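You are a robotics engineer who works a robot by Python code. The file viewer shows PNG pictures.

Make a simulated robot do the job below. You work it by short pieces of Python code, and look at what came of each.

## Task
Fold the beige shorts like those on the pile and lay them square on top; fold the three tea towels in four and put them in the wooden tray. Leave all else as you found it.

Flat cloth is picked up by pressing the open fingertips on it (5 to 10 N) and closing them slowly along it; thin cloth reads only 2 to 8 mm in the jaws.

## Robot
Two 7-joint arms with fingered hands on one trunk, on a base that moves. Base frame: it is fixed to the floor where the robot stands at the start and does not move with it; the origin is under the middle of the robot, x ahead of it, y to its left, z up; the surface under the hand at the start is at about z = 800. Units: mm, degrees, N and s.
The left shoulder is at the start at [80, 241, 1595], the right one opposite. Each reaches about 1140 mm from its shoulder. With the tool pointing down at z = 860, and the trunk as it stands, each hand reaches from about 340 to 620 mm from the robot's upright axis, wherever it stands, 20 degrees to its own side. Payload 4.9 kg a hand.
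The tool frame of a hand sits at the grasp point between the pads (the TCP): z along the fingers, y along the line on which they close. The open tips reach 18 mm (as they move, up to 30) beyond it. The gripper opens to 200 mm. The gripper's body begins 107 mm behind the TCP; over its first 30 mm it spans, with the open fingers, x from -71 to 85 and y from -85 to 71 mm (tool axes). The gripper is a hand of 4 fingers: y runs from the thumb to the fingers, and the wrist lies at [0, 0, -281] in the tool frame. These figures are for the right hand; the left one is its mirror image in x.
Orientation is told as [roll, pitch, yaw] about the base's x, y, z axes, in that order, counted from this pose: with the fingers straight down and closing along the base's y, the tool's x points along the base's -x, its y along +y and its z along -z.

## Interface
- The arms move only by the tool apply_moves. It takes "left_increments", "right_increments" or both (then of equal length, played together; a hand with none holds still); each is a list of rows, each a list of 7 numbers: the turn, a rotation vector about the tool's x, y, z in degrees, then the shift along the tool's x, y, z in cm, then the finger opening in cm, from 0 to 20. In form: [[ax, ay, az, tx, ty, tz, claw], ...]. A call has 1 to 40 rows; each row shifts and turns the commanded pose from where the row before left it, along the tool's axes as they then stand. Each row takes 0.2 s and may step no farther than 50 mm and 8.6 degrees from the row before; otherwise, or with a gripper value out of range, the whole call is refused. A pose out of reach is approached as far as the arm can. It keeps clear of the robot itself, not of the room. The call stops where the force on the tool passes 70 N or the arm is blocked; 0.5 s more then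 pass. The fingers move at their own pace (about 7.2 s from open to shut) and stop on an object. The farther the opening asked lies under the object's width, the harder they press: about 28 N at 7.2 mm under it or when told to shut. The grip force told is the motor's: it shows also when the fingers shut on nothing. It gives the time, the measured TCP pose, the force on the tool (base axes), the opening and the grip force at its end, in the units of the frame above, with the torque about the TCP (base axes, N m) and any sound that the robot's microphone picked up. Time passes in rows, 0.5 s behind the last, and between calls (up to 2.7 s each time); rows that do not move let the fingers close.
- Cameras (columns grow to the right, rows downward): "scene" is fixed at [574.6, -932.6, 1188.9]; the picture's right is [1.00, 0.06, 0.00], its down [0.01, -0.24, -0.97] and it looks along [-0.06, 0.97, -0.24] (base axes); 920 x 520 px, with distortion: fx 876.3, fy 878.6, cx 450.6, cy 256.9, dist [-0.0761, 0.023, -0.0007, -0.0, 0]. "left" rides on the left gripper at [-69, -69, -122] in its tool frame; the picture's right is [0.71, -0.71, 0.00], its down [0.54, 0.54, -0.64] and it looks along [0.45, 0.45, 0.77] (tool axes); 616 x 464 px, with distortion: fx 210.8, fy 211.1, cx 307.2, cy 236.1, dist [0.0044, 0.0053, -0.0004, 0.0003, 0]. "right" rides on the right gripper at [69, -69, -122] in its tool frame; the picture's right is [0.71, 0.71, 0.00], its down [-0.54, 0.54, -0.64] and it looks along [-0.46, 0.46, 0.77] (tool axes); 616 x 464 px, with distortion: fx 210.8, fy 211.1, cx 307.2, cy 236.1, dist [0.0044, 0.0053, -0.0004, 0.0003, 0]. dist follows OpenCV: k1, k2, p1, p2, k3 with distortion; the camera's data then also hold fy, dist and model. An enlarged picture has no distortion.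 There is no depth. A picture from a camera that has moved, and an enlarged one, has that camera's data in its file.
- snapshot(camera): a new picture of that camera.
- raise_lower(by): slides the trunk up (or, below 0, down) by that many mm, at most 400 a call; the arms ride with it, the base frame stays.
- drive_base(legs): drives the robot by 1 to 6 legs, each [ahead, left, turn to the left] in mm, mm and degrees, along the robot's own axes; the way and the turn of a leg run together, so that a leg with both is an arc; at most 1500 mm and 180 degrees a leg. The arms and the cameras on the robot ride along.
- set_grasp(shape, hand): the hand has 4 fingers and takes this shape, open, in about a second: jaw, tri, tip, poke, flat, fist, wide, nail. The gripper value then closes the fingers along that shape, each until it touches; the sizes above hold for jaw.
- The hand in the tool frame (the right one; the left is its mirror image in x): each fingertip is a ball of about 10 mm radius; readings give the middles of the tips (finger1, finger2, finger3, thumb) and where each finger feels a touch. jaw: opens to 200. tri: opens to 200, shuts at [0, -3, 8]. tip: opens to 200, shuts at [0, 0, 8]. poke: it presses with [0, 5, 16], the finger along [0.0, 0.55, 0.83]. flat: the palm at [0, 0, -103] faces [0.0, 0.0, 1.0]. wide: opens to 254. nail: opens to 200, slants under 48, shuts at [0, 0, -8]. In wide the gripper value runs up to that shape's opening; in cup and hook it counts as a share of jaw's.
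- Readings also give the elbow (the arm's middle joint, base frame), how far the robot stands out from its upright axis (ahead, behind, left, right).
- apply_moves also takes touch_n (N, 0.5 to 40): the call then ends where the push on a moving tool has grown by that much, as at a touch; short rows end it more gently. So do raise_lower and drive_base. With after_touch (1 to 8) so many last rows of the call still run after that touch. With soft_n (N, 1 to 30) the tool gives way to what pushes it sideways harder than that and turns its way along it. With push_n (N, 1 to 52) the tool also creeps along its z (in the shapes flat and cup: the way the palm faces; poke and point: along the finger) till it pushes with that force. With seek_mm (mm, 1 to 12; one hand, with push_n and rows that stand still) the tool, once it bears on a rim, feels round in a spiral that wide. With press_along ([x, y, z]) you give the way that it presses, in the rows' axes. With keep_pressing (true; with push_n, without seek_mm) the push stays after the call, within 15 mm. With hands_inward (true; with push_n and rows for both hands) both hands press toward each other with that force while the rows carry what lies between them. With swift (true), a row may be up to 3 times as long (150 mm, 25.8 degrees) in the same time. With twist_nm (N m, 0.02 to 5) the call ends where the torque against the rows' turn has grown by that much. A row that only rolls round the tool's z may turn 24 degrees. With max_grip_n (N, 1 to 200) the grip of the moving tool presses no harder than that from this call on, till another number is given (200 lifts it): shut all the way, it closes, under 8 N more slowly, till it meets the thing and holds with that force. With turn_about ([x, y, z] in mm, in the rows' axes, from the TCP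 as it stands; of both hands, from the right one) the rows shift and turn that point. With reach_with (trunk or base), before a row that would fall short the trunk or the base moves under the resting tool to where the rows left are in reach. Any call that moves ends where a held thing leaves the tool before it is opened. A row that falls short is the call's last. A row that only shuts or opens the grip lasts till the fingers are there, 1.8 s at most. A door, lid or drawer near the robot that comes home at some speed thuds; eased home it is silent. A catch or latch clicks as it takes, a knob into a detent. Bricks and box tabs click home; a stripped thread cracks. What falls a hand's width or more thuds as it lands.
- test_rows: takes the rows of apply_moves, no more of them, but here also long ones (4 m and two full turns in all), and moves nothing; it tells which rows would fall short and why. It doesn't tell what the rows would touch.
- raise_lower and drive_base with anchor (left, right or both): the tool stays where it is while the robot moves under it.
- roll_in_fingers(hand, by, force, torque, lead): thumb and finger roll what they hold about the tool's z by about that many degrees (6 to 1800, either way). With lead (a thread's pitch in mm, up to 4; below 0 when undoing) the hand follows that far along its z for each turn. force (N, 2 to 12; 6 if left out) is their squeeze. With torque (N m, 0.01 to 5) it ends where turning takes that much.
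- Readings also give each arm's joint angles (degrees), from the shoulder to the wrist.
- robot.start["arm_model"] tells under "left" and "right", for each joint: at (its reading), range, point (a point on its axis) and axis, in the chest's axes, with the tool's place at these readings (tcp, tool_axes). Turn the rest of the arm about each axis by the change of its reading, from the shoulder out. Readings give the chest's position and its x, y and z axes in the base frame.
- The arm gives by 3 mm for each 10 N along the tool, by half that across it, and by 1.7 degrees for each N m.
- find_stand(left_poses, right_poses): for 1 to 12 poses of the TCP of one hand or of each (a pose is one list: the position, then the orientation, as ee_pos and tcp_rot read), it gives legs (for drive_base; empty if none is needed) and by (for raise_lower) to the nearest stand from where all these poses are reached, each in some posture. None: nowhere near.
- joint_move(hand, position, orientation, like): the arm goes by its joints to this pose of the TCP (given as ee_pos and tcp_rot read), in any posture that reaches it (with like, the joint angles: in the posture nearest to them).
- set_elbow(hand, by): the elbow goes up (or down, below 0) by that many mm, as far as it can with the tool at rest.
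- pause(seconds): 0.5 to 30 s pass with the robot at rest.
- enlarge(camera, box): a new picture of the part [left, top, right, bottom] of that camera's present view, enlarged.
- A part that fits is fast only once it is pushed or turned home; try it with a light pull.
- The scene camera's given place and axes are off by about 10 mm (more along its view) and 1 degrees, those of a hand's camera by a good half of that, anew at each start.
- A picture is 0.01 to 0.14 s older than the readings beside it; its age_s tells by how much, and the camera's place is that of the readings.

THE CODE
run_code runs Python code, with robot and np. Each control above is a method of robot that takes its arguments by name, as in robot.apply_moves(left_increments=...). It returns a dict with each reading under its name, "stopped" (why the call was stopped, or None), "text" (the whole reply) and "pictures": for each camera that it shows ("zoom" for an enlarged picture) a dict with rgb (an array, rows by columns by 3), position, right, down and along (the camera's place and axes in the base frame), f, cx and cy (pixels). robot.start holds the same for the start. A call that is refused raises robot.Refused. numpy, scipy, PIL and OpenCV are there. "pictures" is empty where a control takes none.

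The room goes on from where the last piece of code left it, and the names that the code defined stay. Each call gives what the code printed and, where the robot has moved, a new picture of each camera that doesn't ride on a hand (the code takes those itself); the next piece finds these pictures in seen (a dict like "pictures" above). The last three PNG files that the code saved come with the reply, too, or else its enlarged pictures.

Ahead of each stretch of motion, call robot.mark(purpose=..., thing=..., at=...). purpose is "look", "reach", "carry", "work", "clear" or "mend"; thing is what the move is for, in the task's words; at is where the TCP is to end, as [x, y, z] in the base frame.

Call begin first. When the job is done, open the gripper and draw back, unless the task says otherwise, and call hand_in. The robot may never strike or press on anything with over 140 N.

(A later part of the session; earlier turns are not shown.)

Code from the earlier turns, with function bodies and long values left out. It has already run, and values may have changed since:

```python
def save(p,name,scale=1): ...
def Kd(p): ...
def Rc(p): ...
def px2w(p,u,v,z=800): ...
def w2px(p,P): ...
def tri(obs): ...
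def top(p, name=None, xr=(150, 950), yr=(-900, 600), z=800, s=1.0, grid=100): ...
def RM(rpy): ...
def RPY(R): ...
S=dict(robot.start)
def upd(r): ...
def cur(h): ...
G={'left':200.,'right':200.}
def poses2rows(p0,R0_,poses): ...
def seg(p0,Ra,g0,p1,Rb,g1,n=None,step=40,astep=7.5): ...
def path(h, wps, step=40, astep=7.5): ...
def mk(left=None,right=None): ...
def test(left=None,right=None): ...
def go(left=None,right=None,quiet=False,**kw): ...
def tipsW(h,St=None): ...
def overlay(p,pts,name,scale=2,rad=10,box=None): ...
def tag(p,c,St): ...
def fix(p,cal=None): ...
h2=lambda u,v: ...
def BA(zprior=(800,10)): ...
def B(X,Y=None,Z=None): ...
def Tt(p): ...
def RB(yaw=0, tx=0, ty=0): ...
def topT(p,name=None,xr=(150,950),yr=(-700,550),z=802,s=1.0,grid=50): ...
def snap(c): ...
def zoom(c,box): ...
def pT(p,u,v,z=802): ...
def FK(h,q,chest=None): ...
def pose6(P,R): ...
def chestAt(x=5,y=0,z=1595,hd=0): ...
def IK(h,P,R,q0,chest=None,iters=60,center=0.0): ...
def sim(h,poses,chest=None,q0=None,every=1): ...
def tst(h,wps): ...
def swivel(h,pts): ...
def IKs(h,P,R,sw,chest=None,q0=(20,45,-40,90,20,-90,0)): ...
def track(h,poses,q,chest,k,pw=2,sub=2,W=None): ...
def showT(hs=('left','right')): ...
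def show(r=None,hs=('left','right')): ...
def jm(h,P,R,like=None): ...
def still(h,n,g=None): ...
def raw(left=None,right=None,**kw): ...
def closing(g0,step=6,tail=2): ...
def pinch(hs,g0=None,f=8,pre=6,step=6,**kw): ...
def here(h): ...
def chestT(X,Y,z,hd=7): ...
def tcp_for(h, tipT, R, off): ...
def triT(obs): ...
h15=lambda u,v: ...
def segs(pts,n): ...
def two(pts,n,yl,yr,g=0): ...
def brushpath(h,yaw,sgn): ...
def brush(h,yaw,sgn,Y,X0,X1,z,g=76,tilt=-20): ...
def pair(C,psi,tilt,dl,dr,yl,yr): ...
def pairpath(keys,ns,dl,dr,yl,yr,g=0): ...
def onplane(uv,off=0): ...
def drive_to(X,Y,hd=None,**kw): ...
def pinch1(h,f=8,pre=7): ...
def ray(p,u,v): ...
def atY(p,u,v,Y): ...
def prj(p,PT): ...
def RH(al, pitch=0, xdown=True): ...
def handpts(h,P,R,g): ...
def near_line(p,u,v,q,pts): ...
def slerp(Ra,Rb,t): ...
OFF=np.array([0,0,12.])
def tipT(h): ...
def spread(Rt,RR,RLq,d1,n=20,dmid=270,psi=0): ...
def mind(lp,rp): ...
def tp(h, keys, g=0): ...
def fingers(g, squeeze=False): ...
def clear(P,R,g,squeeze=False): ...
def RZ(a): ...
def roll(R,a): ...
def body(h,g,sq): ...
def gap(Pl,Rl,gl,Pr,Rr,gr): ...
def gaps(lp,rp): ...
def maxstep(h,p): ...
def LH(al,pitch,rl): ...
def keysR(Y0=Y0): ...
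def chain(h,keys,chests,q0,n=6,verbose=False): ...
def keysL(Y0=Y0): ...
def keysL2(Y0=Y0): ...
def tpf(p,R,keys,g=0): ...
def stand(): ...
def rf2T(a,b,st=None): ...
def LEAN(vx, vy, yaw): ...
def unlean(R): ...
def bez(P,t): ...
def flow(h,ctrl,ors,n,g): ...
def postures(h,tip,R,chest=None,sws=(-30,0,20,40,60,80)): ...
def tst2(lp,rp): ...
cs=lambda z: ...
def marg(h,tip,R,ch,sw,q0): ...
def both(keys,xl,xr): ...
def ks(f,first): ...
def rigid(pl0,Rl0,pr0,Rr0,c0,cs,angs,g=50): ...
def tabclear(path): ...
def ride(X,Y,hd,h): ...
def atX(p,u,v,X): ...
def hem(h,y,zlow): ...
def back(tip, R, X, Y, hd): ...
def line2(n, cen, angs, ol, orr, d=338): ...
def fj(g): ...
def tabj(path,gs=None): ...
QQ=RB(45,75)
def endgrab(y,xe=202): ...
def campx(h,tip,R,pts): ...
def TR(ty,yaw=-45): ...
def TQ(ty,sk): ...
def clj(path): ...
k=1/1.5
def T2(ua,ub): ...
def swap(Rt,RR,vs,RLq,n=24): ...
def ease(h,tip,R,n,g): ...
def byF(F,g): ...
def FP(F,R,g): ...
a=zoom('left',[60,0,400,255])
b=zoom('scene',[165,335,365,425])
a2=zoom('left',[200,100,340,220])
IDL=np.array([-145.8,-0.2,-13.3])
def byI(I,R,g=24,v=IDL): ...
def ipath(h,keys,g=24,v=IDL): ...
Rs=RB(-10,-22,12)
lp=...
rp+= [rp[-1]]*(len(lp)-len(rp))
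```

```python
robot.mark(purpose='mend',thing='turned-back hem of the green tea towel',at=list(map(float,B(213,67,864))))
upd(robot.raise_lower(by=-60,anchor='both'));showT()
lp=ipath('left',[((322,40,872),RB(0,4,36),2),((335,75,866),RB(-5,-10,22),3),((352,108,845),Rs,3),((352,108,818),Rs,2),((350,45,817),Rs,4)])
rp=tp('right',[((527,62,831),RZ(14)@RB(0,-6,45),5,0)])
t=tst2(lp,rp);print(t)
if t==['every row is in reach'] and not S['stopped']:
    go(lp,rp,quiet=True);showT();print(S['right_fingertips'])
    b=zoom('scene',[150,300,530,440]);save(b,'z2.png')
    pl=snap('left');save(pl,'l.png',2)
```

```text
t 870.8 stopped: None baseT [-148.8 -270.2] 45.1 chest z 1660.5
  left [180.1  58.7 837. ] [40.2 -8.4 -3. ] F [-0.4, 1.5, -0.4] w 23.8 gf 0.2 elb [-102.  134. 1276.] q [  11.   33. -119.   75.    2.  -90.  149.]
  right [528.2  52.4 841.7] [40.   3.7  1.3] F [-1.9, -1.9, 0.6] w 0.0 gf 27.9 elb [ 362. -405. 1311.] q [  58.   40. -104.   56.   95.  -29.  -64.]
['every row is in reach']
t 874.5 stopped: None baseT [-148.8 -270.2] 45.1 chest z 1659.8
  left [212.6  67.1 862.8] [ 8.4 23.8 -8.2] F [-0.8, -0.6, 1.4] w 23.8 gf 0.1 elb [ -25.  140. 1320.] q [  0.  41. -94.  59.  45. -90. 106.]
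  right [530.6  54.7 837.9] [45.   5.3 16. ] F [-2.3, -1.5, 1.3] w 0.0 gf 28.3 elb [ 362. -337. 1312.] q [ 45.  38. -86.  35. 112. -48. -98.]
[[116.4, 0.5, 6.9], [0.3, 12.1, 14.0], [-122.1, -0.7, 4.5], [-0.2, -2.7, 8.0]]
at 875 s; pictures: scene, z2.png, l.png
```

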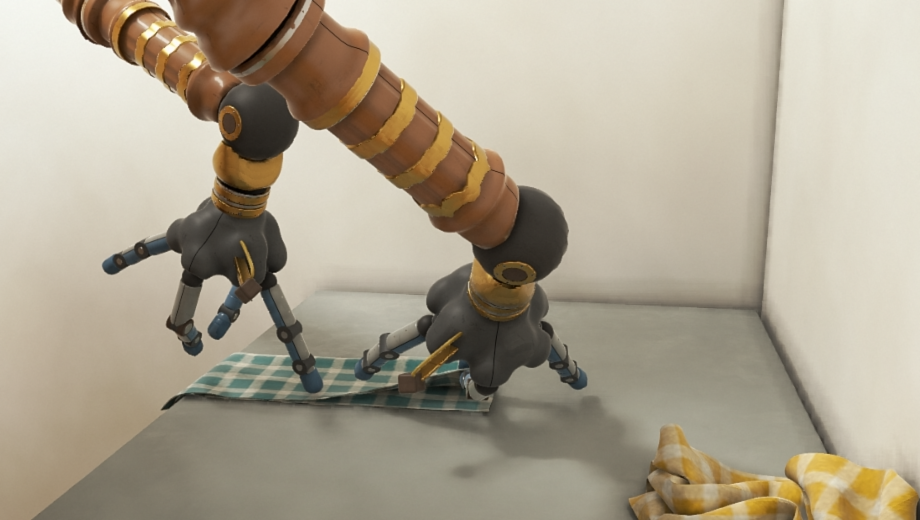

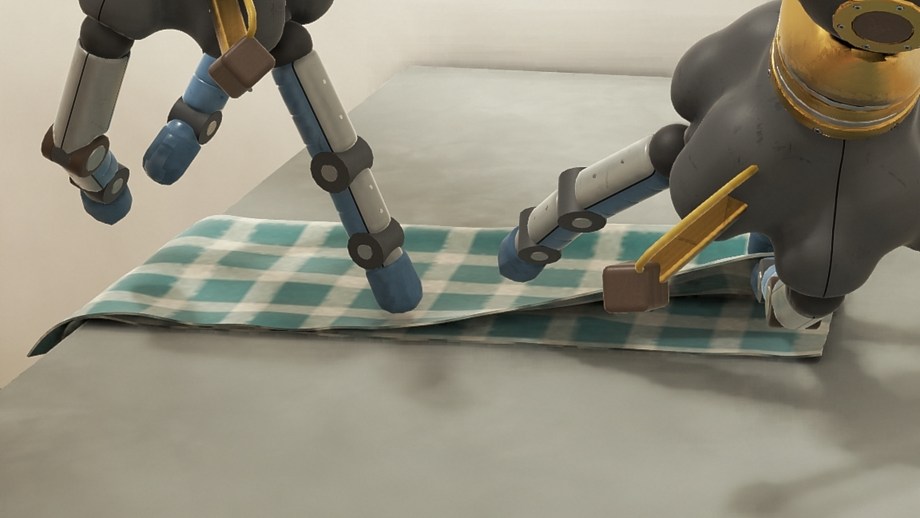

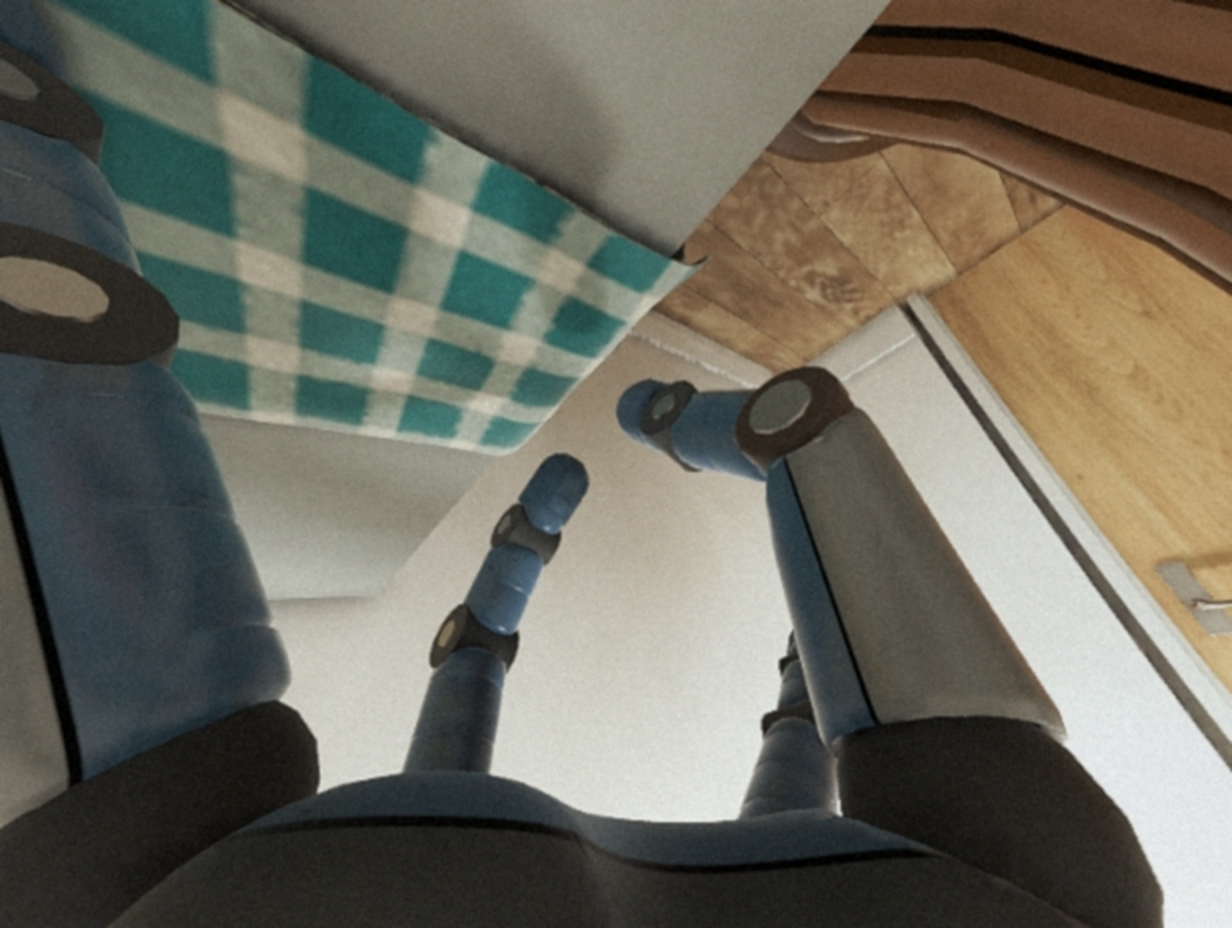

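```python
robot.mark(purpose='clear',thing='green tea towel',at=list(map(float,B(560,-20,930))))
raw(right=still('right',2,16)+still('right',1,16))
Rr=cur('right')[1]
rp=tp('right',[((550,28,834),Rr,4,16),((562,5,850),RZ(8)@RB(0,-3,40),2,16),((555,-30,950),RB(0,0,25),5,16)])
lp=ipath('left',[((350,45,817),Rs,4),((330,60,900),RB(0,-8,12),6)])
t=tst2(lp,rp);print(t)
if t==['every row is in reach']:
    go(lp,rp,quiet=True);showT()
    b=zoom('scene',[150,300,530,440]);save(b,'z2.png')
    pl=snap('left');save(pl,'l.png',2);pr=snap('right');save(pr,'r.png',2)
```

```text
t 876.3 stopped: None baseT [-148.8 -270.2] 45.1 chest z 1659.8
  right [530.5  54.6 838. ] [45.1  5.3 16.1] F [-2.2, -1.5, 1.3] w 15.4 gf 0.1 elb [ 362. -336. 1312.] q [ 45.  38. -86.  35. 112. -48. -98.]
['every row is in reach']
t 879.7 stopped: None baseT [-148.8 -270.2] 45.1 chest z 1659.6
  left [183.7  60.7 907.8] [12.3  8.   0.7] F [-0.1, 1.1, 1.0] w 23.8 gf 0.1 elb [-126.  198. 1301.] q [  24.   38. -107.   88.   31.  -91.  124.]
  right [554.8 -34.3 961.2] [25.2 -0.  -0.1] F [-2.2, -1.9, 0.5] w 15.4 gf 0.1 elb [ 430. -505. 1406.] q [  71.   58. -116.   87.   64.  -42.  -19.]
at 880 s; pictures: scene, z2.png, l.png, r.png
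```

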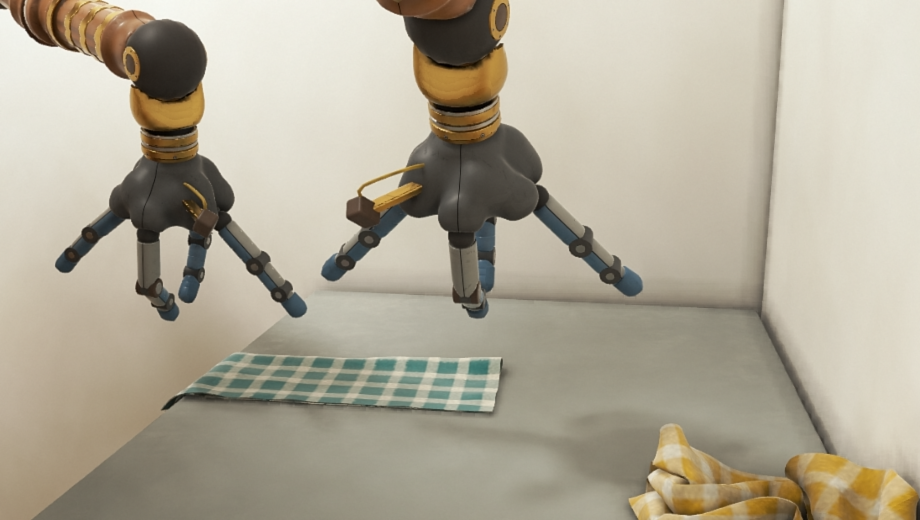

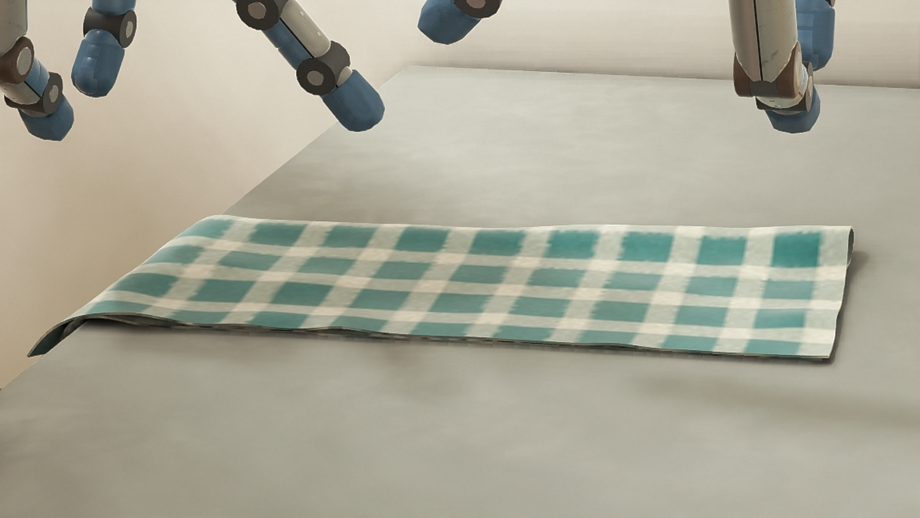

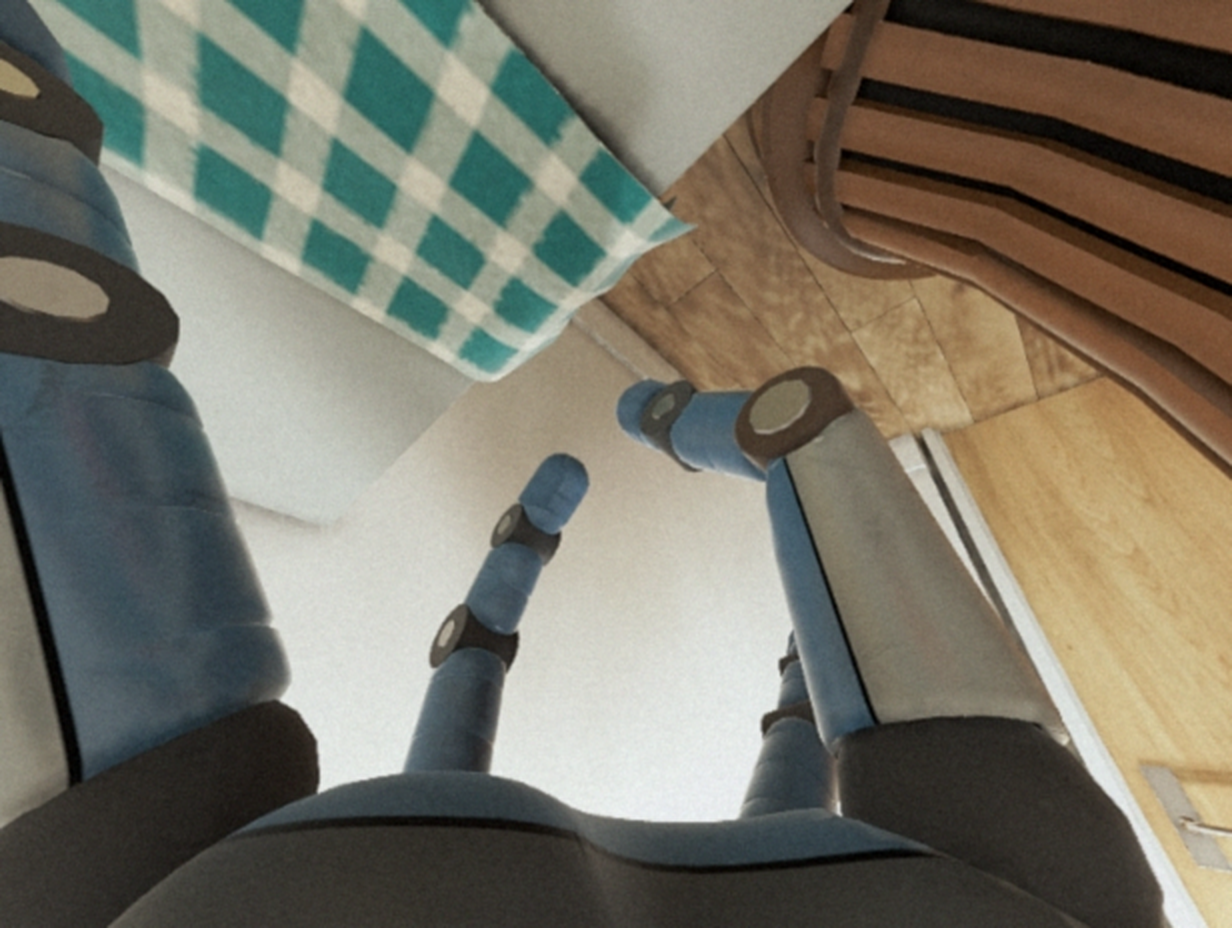

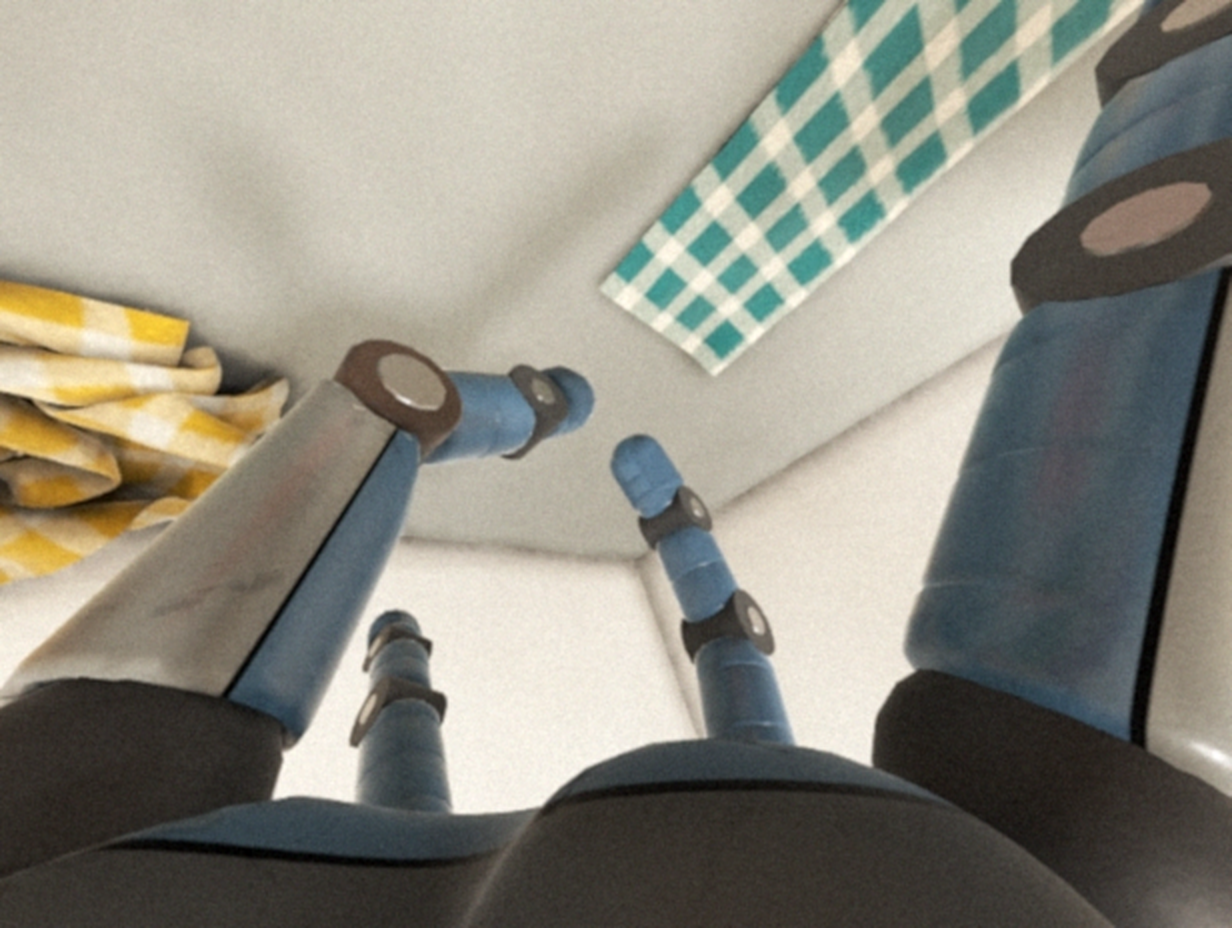

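```python
print(unlean(QQ))
ps=snap('scene');pl=snap('left')
print([pT(b,*uv,z).round() for uv,z in [((830,359),804),((853,228),822),((215,216),812),((85,315),806)]])
print('top corner',triT([(b,27,356),(pl,348,114)]),'bottom corner',triT([(b,45,352),(pl,338,99)]))
QQ=RB(45,75)
pk=back((500,-720,1105),RB(-10,15,10),80,-320,0);print(pk[0],unlean(pk[1]))
lp=tp('left',[((110,80,900),RB(20,35,5),7,120),((115,88,800),QQ,9,90)])
rp=tp('right',[(pk[0],pk[1],16,90)])
print(tst2(lp,rp),maxstep('left',lp),maxstep('right',rp));sim('left',lp,every=5);sim('right',rp,every=5)
```

```text
(np.float64(75.00000000000001), np.float64(4.104648188323197e-16), np.float64(45.000000000000014))
[array([559.,  30., 804.]), array([554., 152., 822.]), array([216., 141., 812.]), array([205.,  17., 806.])]
top corner (array([174.,  17., 783.]), array([0.1, 0.1])) bottom corner (array([189.,  14., 787.]), array([3.4, 3.4]))
[ 431.  -255.1 1105. ] (np.float64(3.5046751829349394), np.float64(17.683813272654813), np.float64(35.1))
['every row is in reach'] (12, np.float64(7.1)) (19, np.float64(2.3))
left [172.  64. 909.] err 0 0 q [  33.   38. -113.   94.   27.  -86.  126.] elbT [-166.  209. 1297.]
left [115.  77. 910.] err 36 1 q [  69.   42. -140.  109.    6.  -54.  143.] elbT [-345.  226. 1307.]
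left [103.  83. 863.] err 47 8 q [  88.   38. -145.   89.   44.   -9.  103.] elbT [-410.  159. 1286.]
left [103.  88. 803.] err 20 13 q [  99.   26. -145.   63.  155.  -30.   -8.] elbT [-379.   81. 1244.]
right [547. -48. 971.] err 0 0 q [  72.   59. -118.   89.   64.  -42.  -19.] elbT [ 432. -518. 1413.]
right [ 508. -118. 1019.] err 0 0 q [  81.   67. -124.  105.   58.  -45.  -21.] elbT [ 427. -589. 1462.]
right [ 469. -189. 1068.] err 0 0 q [  89.   75. -129.  119.   54.  -46.  -25.] elbT [ 413. -650. 1520.]
right [ 430. -259. 1116.] err 0 0 q [  96.   85. -133.  131.   50.  -46.  -31.] elbT [ 386. -703. 1589.]
at 880 s; pictures: scene
```

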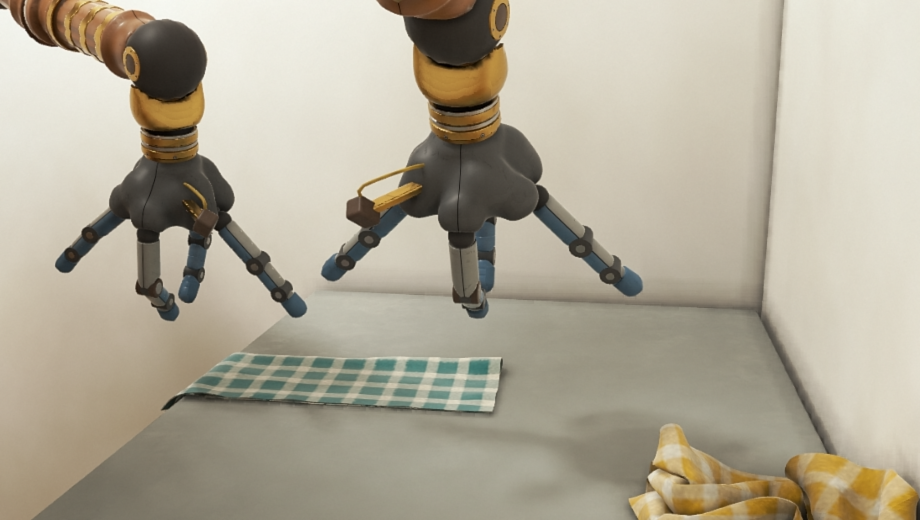

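```python
robot.mark(purpose='reach',thing='end of the green tea towel',at=list(map(float,B(115,82,800))))
upd(robot.set_grasp(shape='jaw',hand='left'));G['left']=200
lp=tp('left',[((115,74,905),RB(20,35,5),9,90),((120,82,795),QQ,11,90)])
rp=tp('right',[(pk[0],pk[1],18,90)])
t=tst2(lp,rp);gs=[max(90,200-5.6*i) for i in range(len(lp))];print(t,tabj(lp,gs))
if t==['every row is in reach'] and tabj(lp,gs)>5:
    go(lp,rp,quiet=True);showT()
    b=zoom('scene',[60,300,300,460]);save(b,'z2.png')
    pl=snap('left');save(pl,'l.png',2)
```

```text
['every row is in reach'] 67
t 888.8 stopped: None baseT [-148.8 -270.2] 45.1 chest z 1659.3
  left [108.8  82.2 797.7] [-69.6 -42.9  75.8] F [1.8, -2.3, -2.4] w 90.1 gf 0.0 elb [-305.  -97. 1217.] q [  7. -15.  -0.  54. 112. -55.  -8.]
  right [ 432.6 -258.5 1116.7] [ 12.5 -12.5  33.8] F [-2.1, 0.0, 0.6] w 90.0 gf 0.0 elb [ 388. -700. 1593.] q [  95.   85. -133.  131.   50.  -46.  -31.]
at 889 s; pictures: scene, z2.png, l.png
```

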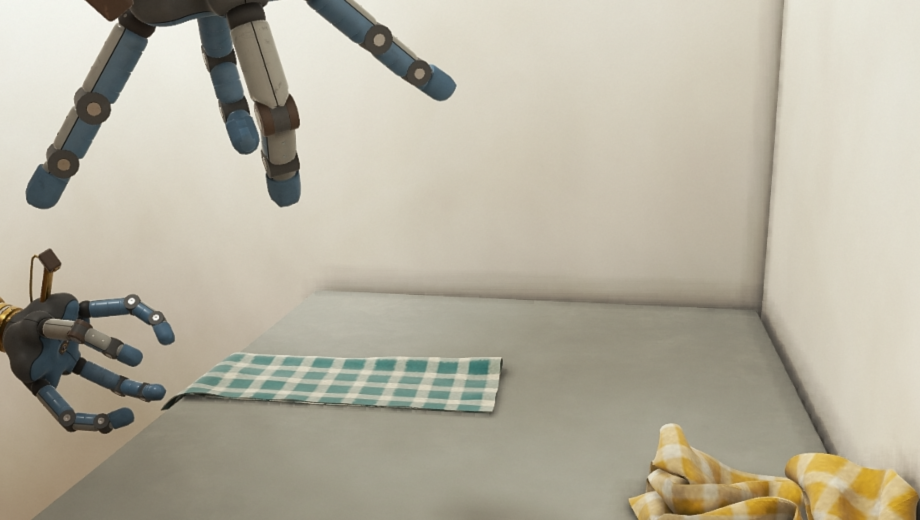

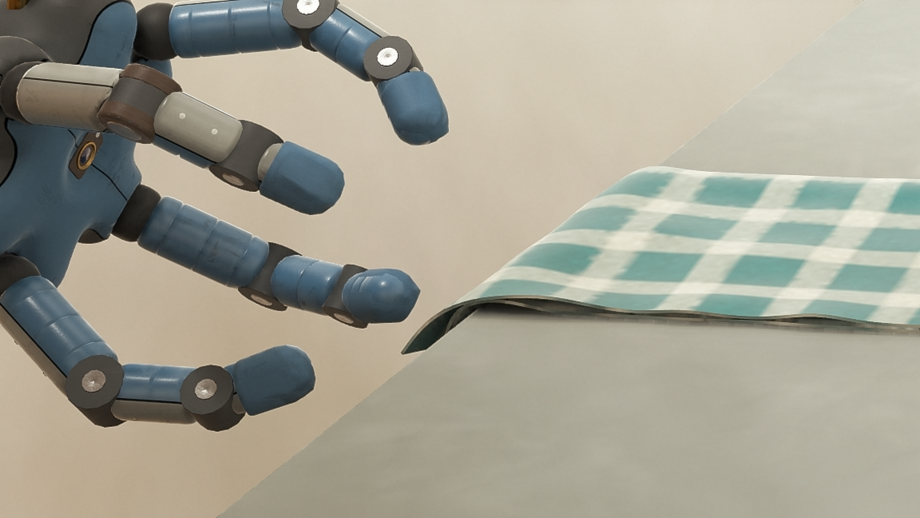

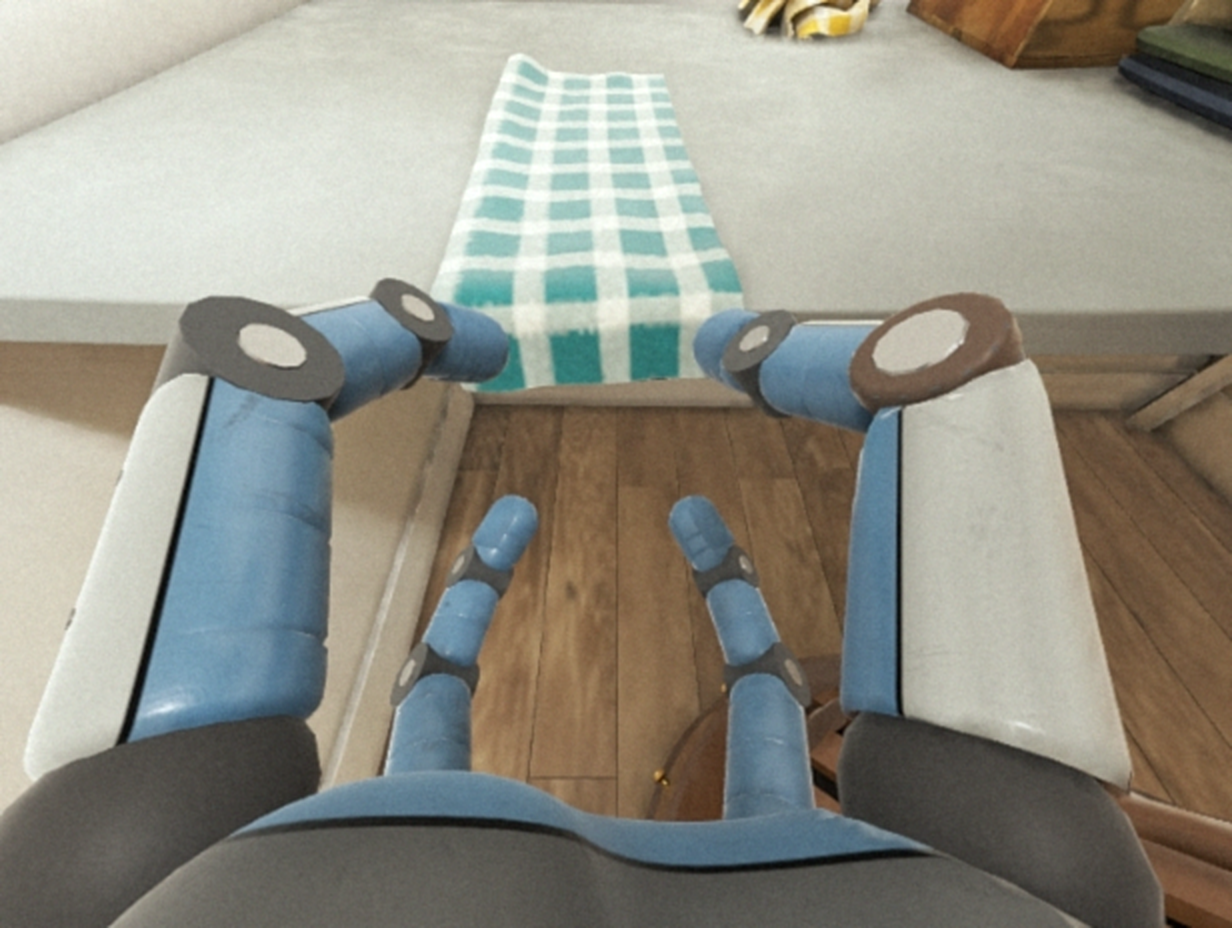

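```python
print([pT(pl,u/2,v/2,800).round() for u,v in [(100,299),(820,309),(1100,313)]])
print([atX(pl,u/2,v/2,201).round() for u,v in [(100,343),(1100,357)]])
print([[atX(pl,u/2,v/2,X).round() for X in (178,188)] for u,v in [(475,391),(607,384),(720,376)]])
print([pT(pl,u/2,v/2,806).round() for u,v in [(435,290),(740,285),(510,62),(663,75)]])
print(S['left_fingertips'])
```

```text
[array([197., 319., 800.]), array([197., -20., 800.]), array([ 194., -150.,  800.])]
[array([201., 351., 770.]), array([ 201., -186.,  766.])]
[[array([178., 151., 762.]), array([188., 156., 752.])], [array([178.,  82., 769.]), array([188.,  82., 760.])], [array([178.,  25., 775.]), array([188.,  22., 766.])]]
[array([200., 163., 806.]), array([207.,  18., 806.]), array([603., 186., 806.]), array([565.,  33., 806.])]
[[-54.5, -0.4, 7.5], [-0.4, 53.6, 8.2], [55.0, 0.0, 8.2], [-0.6, -54.4, 8.7]]
at 889 s; pictures: none, as the robot has not moved
```

```python
def endgrab2(y,xe=197):
    d=xe-197
    K=[(170,781,3,96),(220,781,3,96),(220,781,1,96),(209,789,3,82),(197,797,2,70),(191,805,3,54),(190,819,3,40),(190,830,2,34),(203,830,2,26),(203,829,1,20),(204,824,2,8),(204,824,2,0)]
    return tp('left',[((x+d,y,z),QQ,n,g) for x,z,n,g in K])
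lp=endgrab2(88)
t=tst2(lp,None);print(t,len(lp))
if t==['every row is in reach']:
    robot.mark(purpose='reach',thing='end of the green tea towel',at=list(map(float,B(192,88,827))))
    go(lp[:23],None,quiet=True);showT(['left']);print(S['left_fingertips'])
    b=zoom('scene',[110,300,350,460]);save(b,'z2.png')
    pl=snap('left');save(pl,'l.png',2)
```

```text
['every row is in reach'] 27
t 893.9 stopped: None baseT [-148.8 -270.2] 45.1 chest z 1659.3
  left [191.2  88.  832.7] [-69.1 -43.3  75.5] F [0.5, -1.5, -3.0] w 24.1 gf 21.7 elb [-294.  -91. 1215.] q [  6. -13.  -9.  61. 113. -44.  -2.]
[[-10.0, -2.8, 0.9], [2.2, 10.0, 2.1], [12.9, 0.4, 2.5], [0.1, -13.1, 4.9]]
at 894 s; pictures: scene, z2.png, l.png
```

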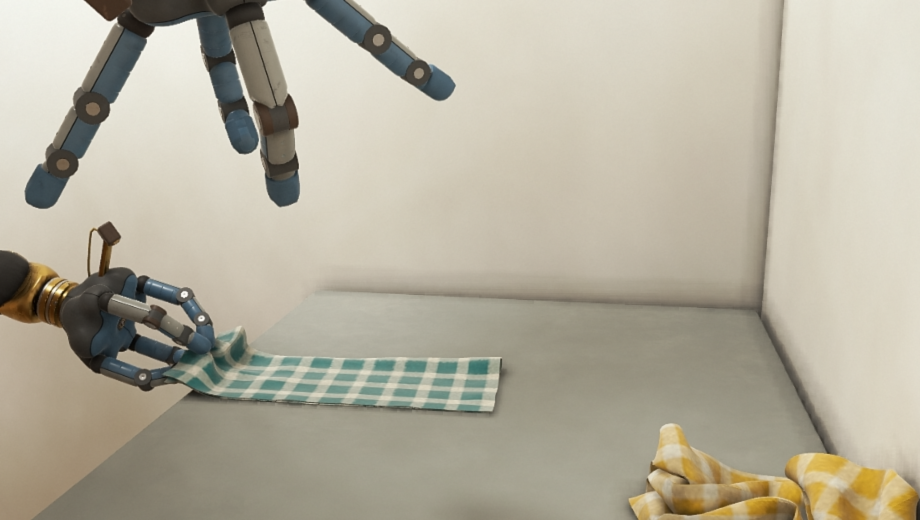

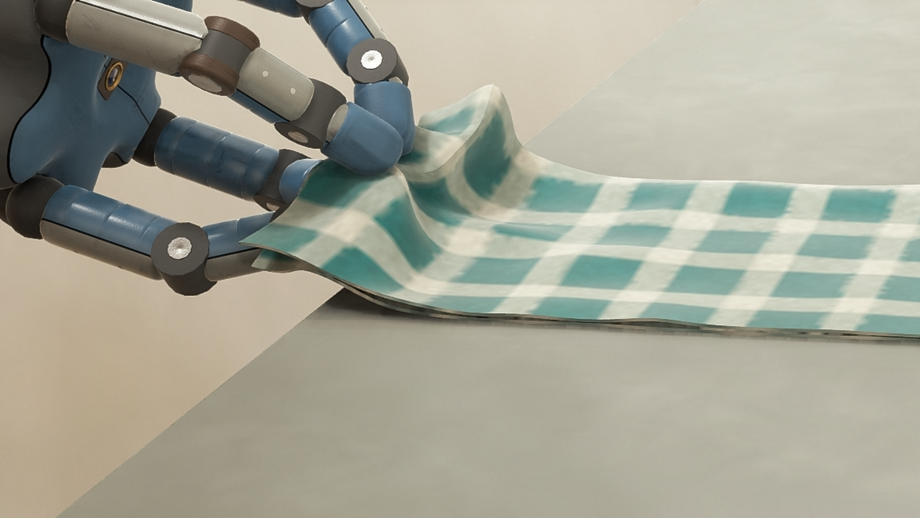

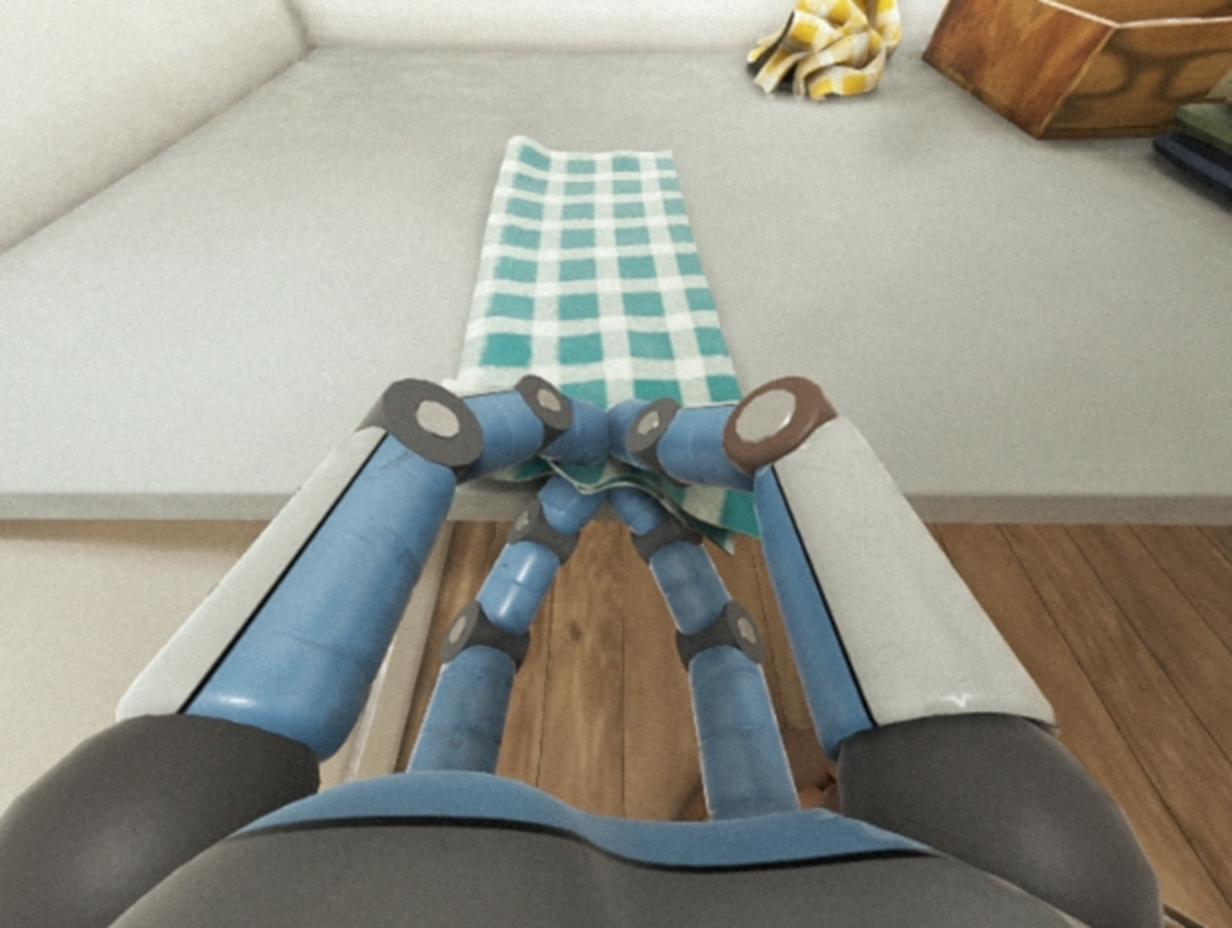

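```python
a=zoom('left',[240,190,390,300]);save(a,'z1.png',1.5)
```

```text
at 894 s; pictures: z1.png
```

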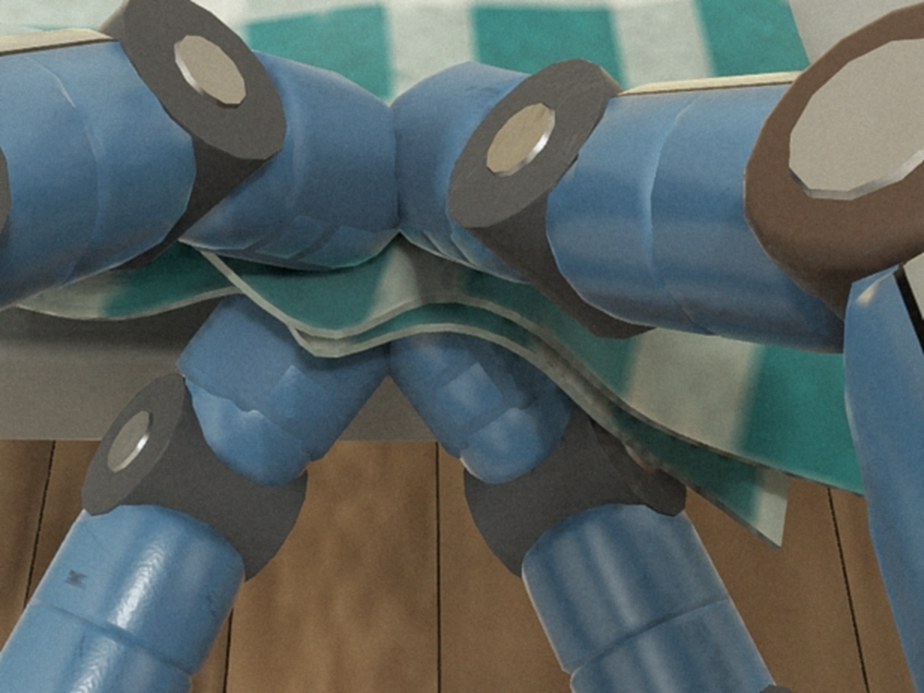

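```python
robot.mark(purpose='carry',thing='green tea towel',at=list(map(float,B(340,88,1275))))
p0=tipT('left')
lp=tp('left',[(p0,QQ,2,0)])
ctrl=[p0,np.array([215,88,950]),np.array([330,88,1100]),np.array([345,88,1275])]
for i in range(1,21):
    t=i/20;Q=slerp(QQ,RB(45,45),t);lp.append((B(bez(ctrl,t))-Q@OFF,Q,0))
t=tst2(lp,None);print(t,gap(*lp[-1],*cur('right'),90));sim('left',lp,every=7)
if t==['every row is in reach']:
    go(lp,None,quiet=True);showT(['left']);print(S['left_fingertips'])
    pl=snap('left');save(pl,'l.png',2);pr=snap('right');save(pr,'r.png',2)
```

```text
['every row is in reach'] 198
left [191.  88. 833.] err 0 0 q [  6. -13.  -9.  60. 113. -44.  -2.] elbT [-292.  -90. 1215.]
left [225.  88. 951.] err 0 0 q [ -7. -21.  -5.  93.  70. -31.  51.] elbT [-353. -118. 1227.]
left [ 291.   88. 1107.] err 0 0 q [ -1. -15. -18. 117.  24. -54. 100.] elbT [-305. -102. 1217.]
left [ 337.   88. 1283.] err 0 0 q [ -4.   8. -25. 128.  14. -90. 126.] elbT [-176.   10. 1222.]
t 899.4 stopped: None baseT [-148.8 -270.2] 45.1 chest z 1659.5
  left [ 336.9   89.3 1283.4] [-35.4 -29.7  54.9] F [1.4, -1.6, 0.8] w 21.8 gf 27.8 elb [-177.    9. 1221.] q [ -5.   7. -24. 128.  14. -91. 125.]
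[[-9.9, -2.7, 1.6], [2.2, 10.0, 2.1], [12.6, 1.3, 3.6], [0.1, -13.1, 4.9]]
at 900 s; pictures: scene, l.png, r.png
```

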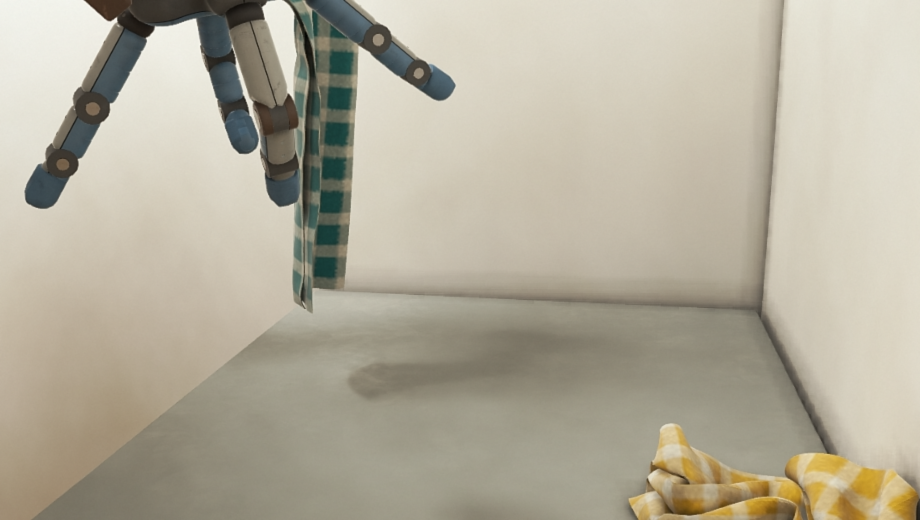

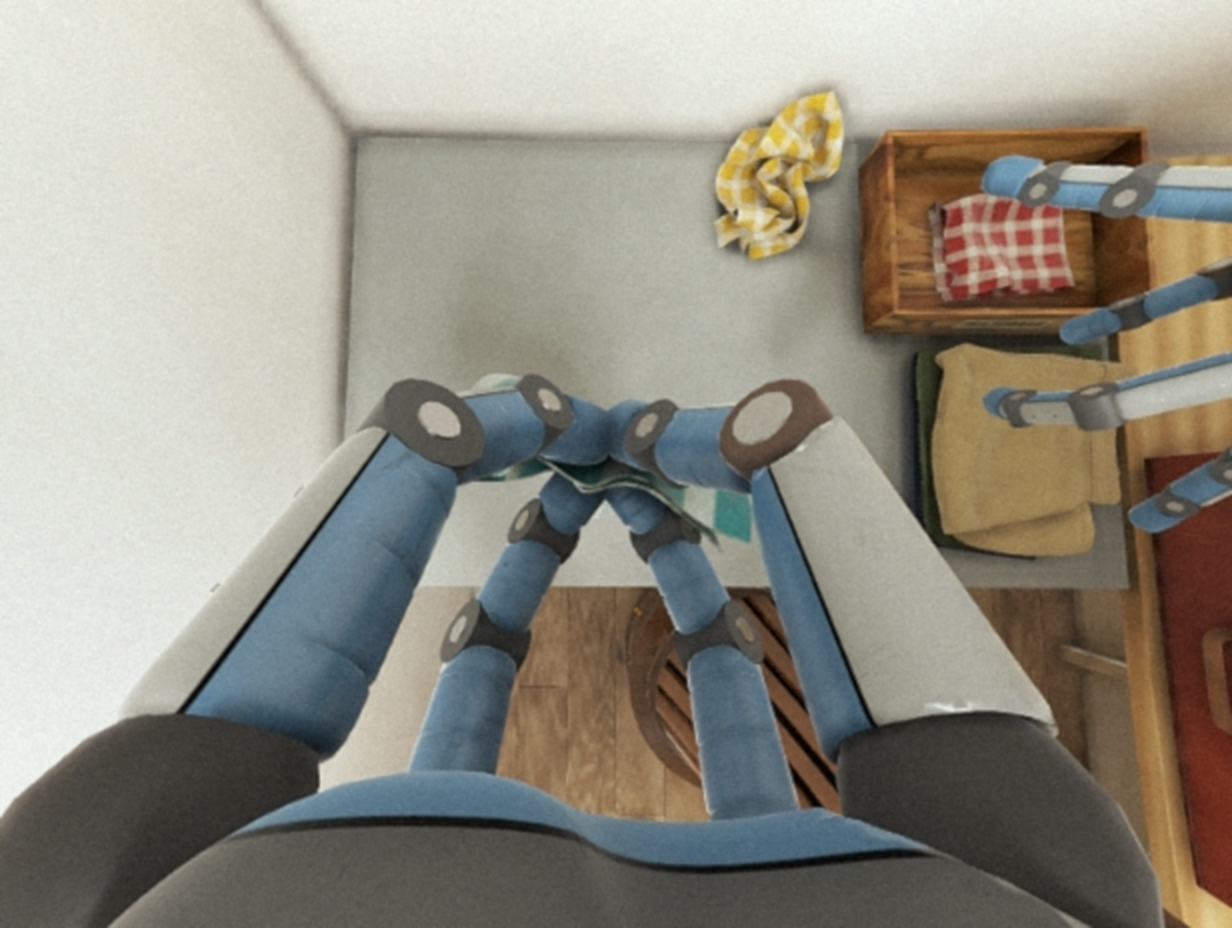

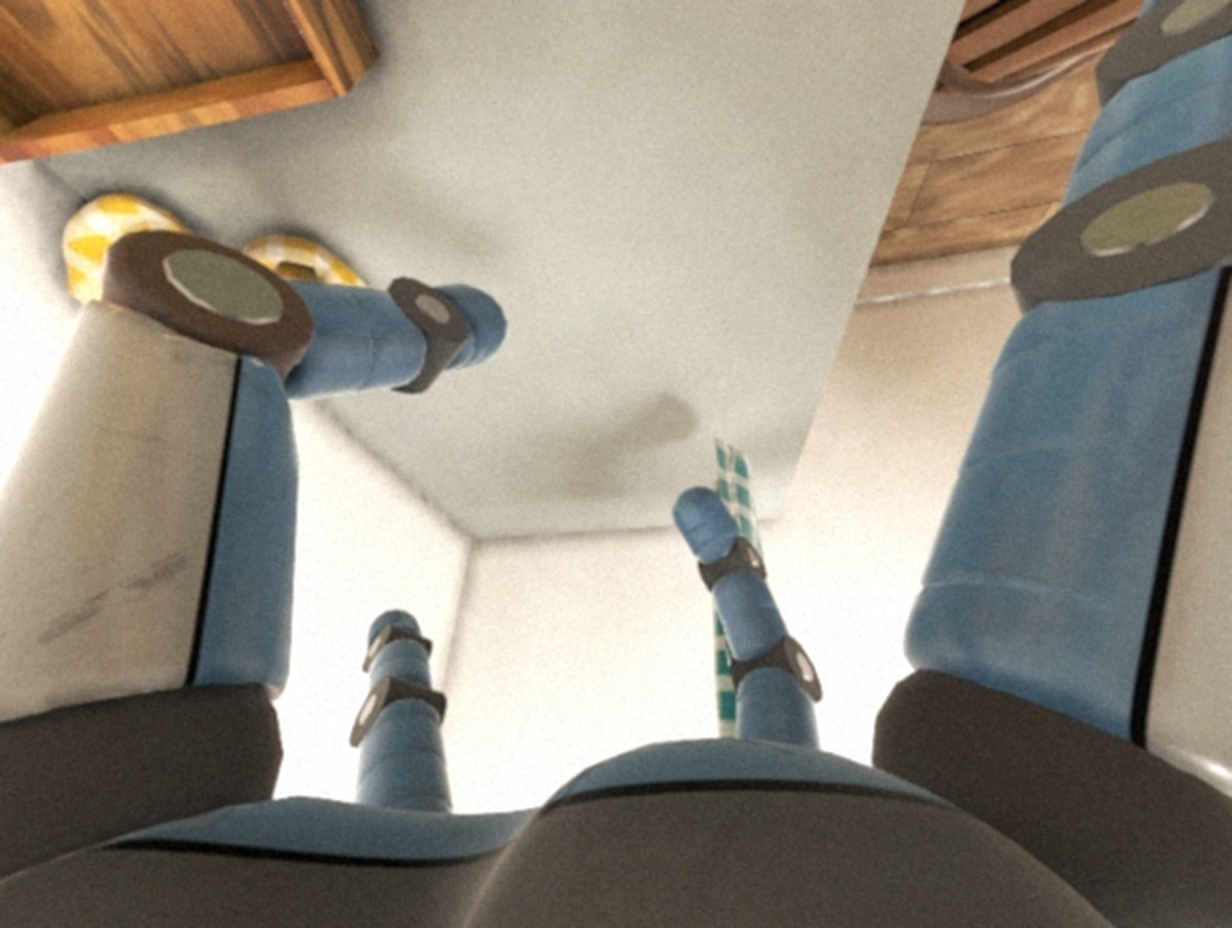

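```python
b=zoom('scene',[220,150,460,330]);save(b,'z2.png')
robot.mark(purpose='carry',thing='green tea towel',at=list(map(float,B(715,-345,1265))))
drive_to(80,-320,0)
lp=ease('left',(712,-350,1268),TR(42,-46),12,0)
rp=ease('right',(548,-650,1100),RB(-25,36,17),12,90)
t=tst2(lp,rp);print(t,gaps(lp,rp))
if t==['every row is in reach']:
    go(lp,rp,quiet=True);showT()
    pr=snap('right');save(pr,'r.png',2);pl=snap('left');save(pl,'l.png',2)
```

```text
t 905.4 stopped: None baseT [  82.6 -315.9] 0.0 chest z 1659.6
  left [ 672.7 -400.6 1283.7] [-35.6 -29.7  10.2] F [0.6, -1.1, 1.1] w 21.8 gf 28.0 elb [ 253.  -97. 1221.] q [ -5.   7. -24. 128.  14. -91. 125.]
  right [ 495.2 -714.7 1118. ] [ 12.4 -12.6 -11. ] F [-2.6, 0.7, 1.5] w 90.0 gf 0.1 elb [ 153. -999. 1592.] q [  96.   85. -133.  132.   50.  -46.  -31.]
['every row is in reach'] [200, 205, 213, 223, 235, 249, 262, 272, 272, 273, 273, 273]
t 908.3 stopped: None baseT [  82.8 -316.1] 0.0 chest z 1659.8
  left [ 714.  -343.6 1276.8] [-32.1 -28.4 -37.6] F [-2.4, -0.3, -0.6] w 21.8 gf 28.0 elb [ 373.  -63. 1264.] q [   6.   23.  -18.  106.   52. -108.   81.]
  right [ 542.4 -654.8 1108.7] [ 32.6 -24.1 -31.8] F [-4.1, 1.7, 0.6] w 90.0 gf 0.0 elb [  70. -960. 1487.] q [ 107.   71. -138.  131.   24.  -34.  -13.]
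at 909 s; pictures: scene, z2.png, r.png, l.png
```

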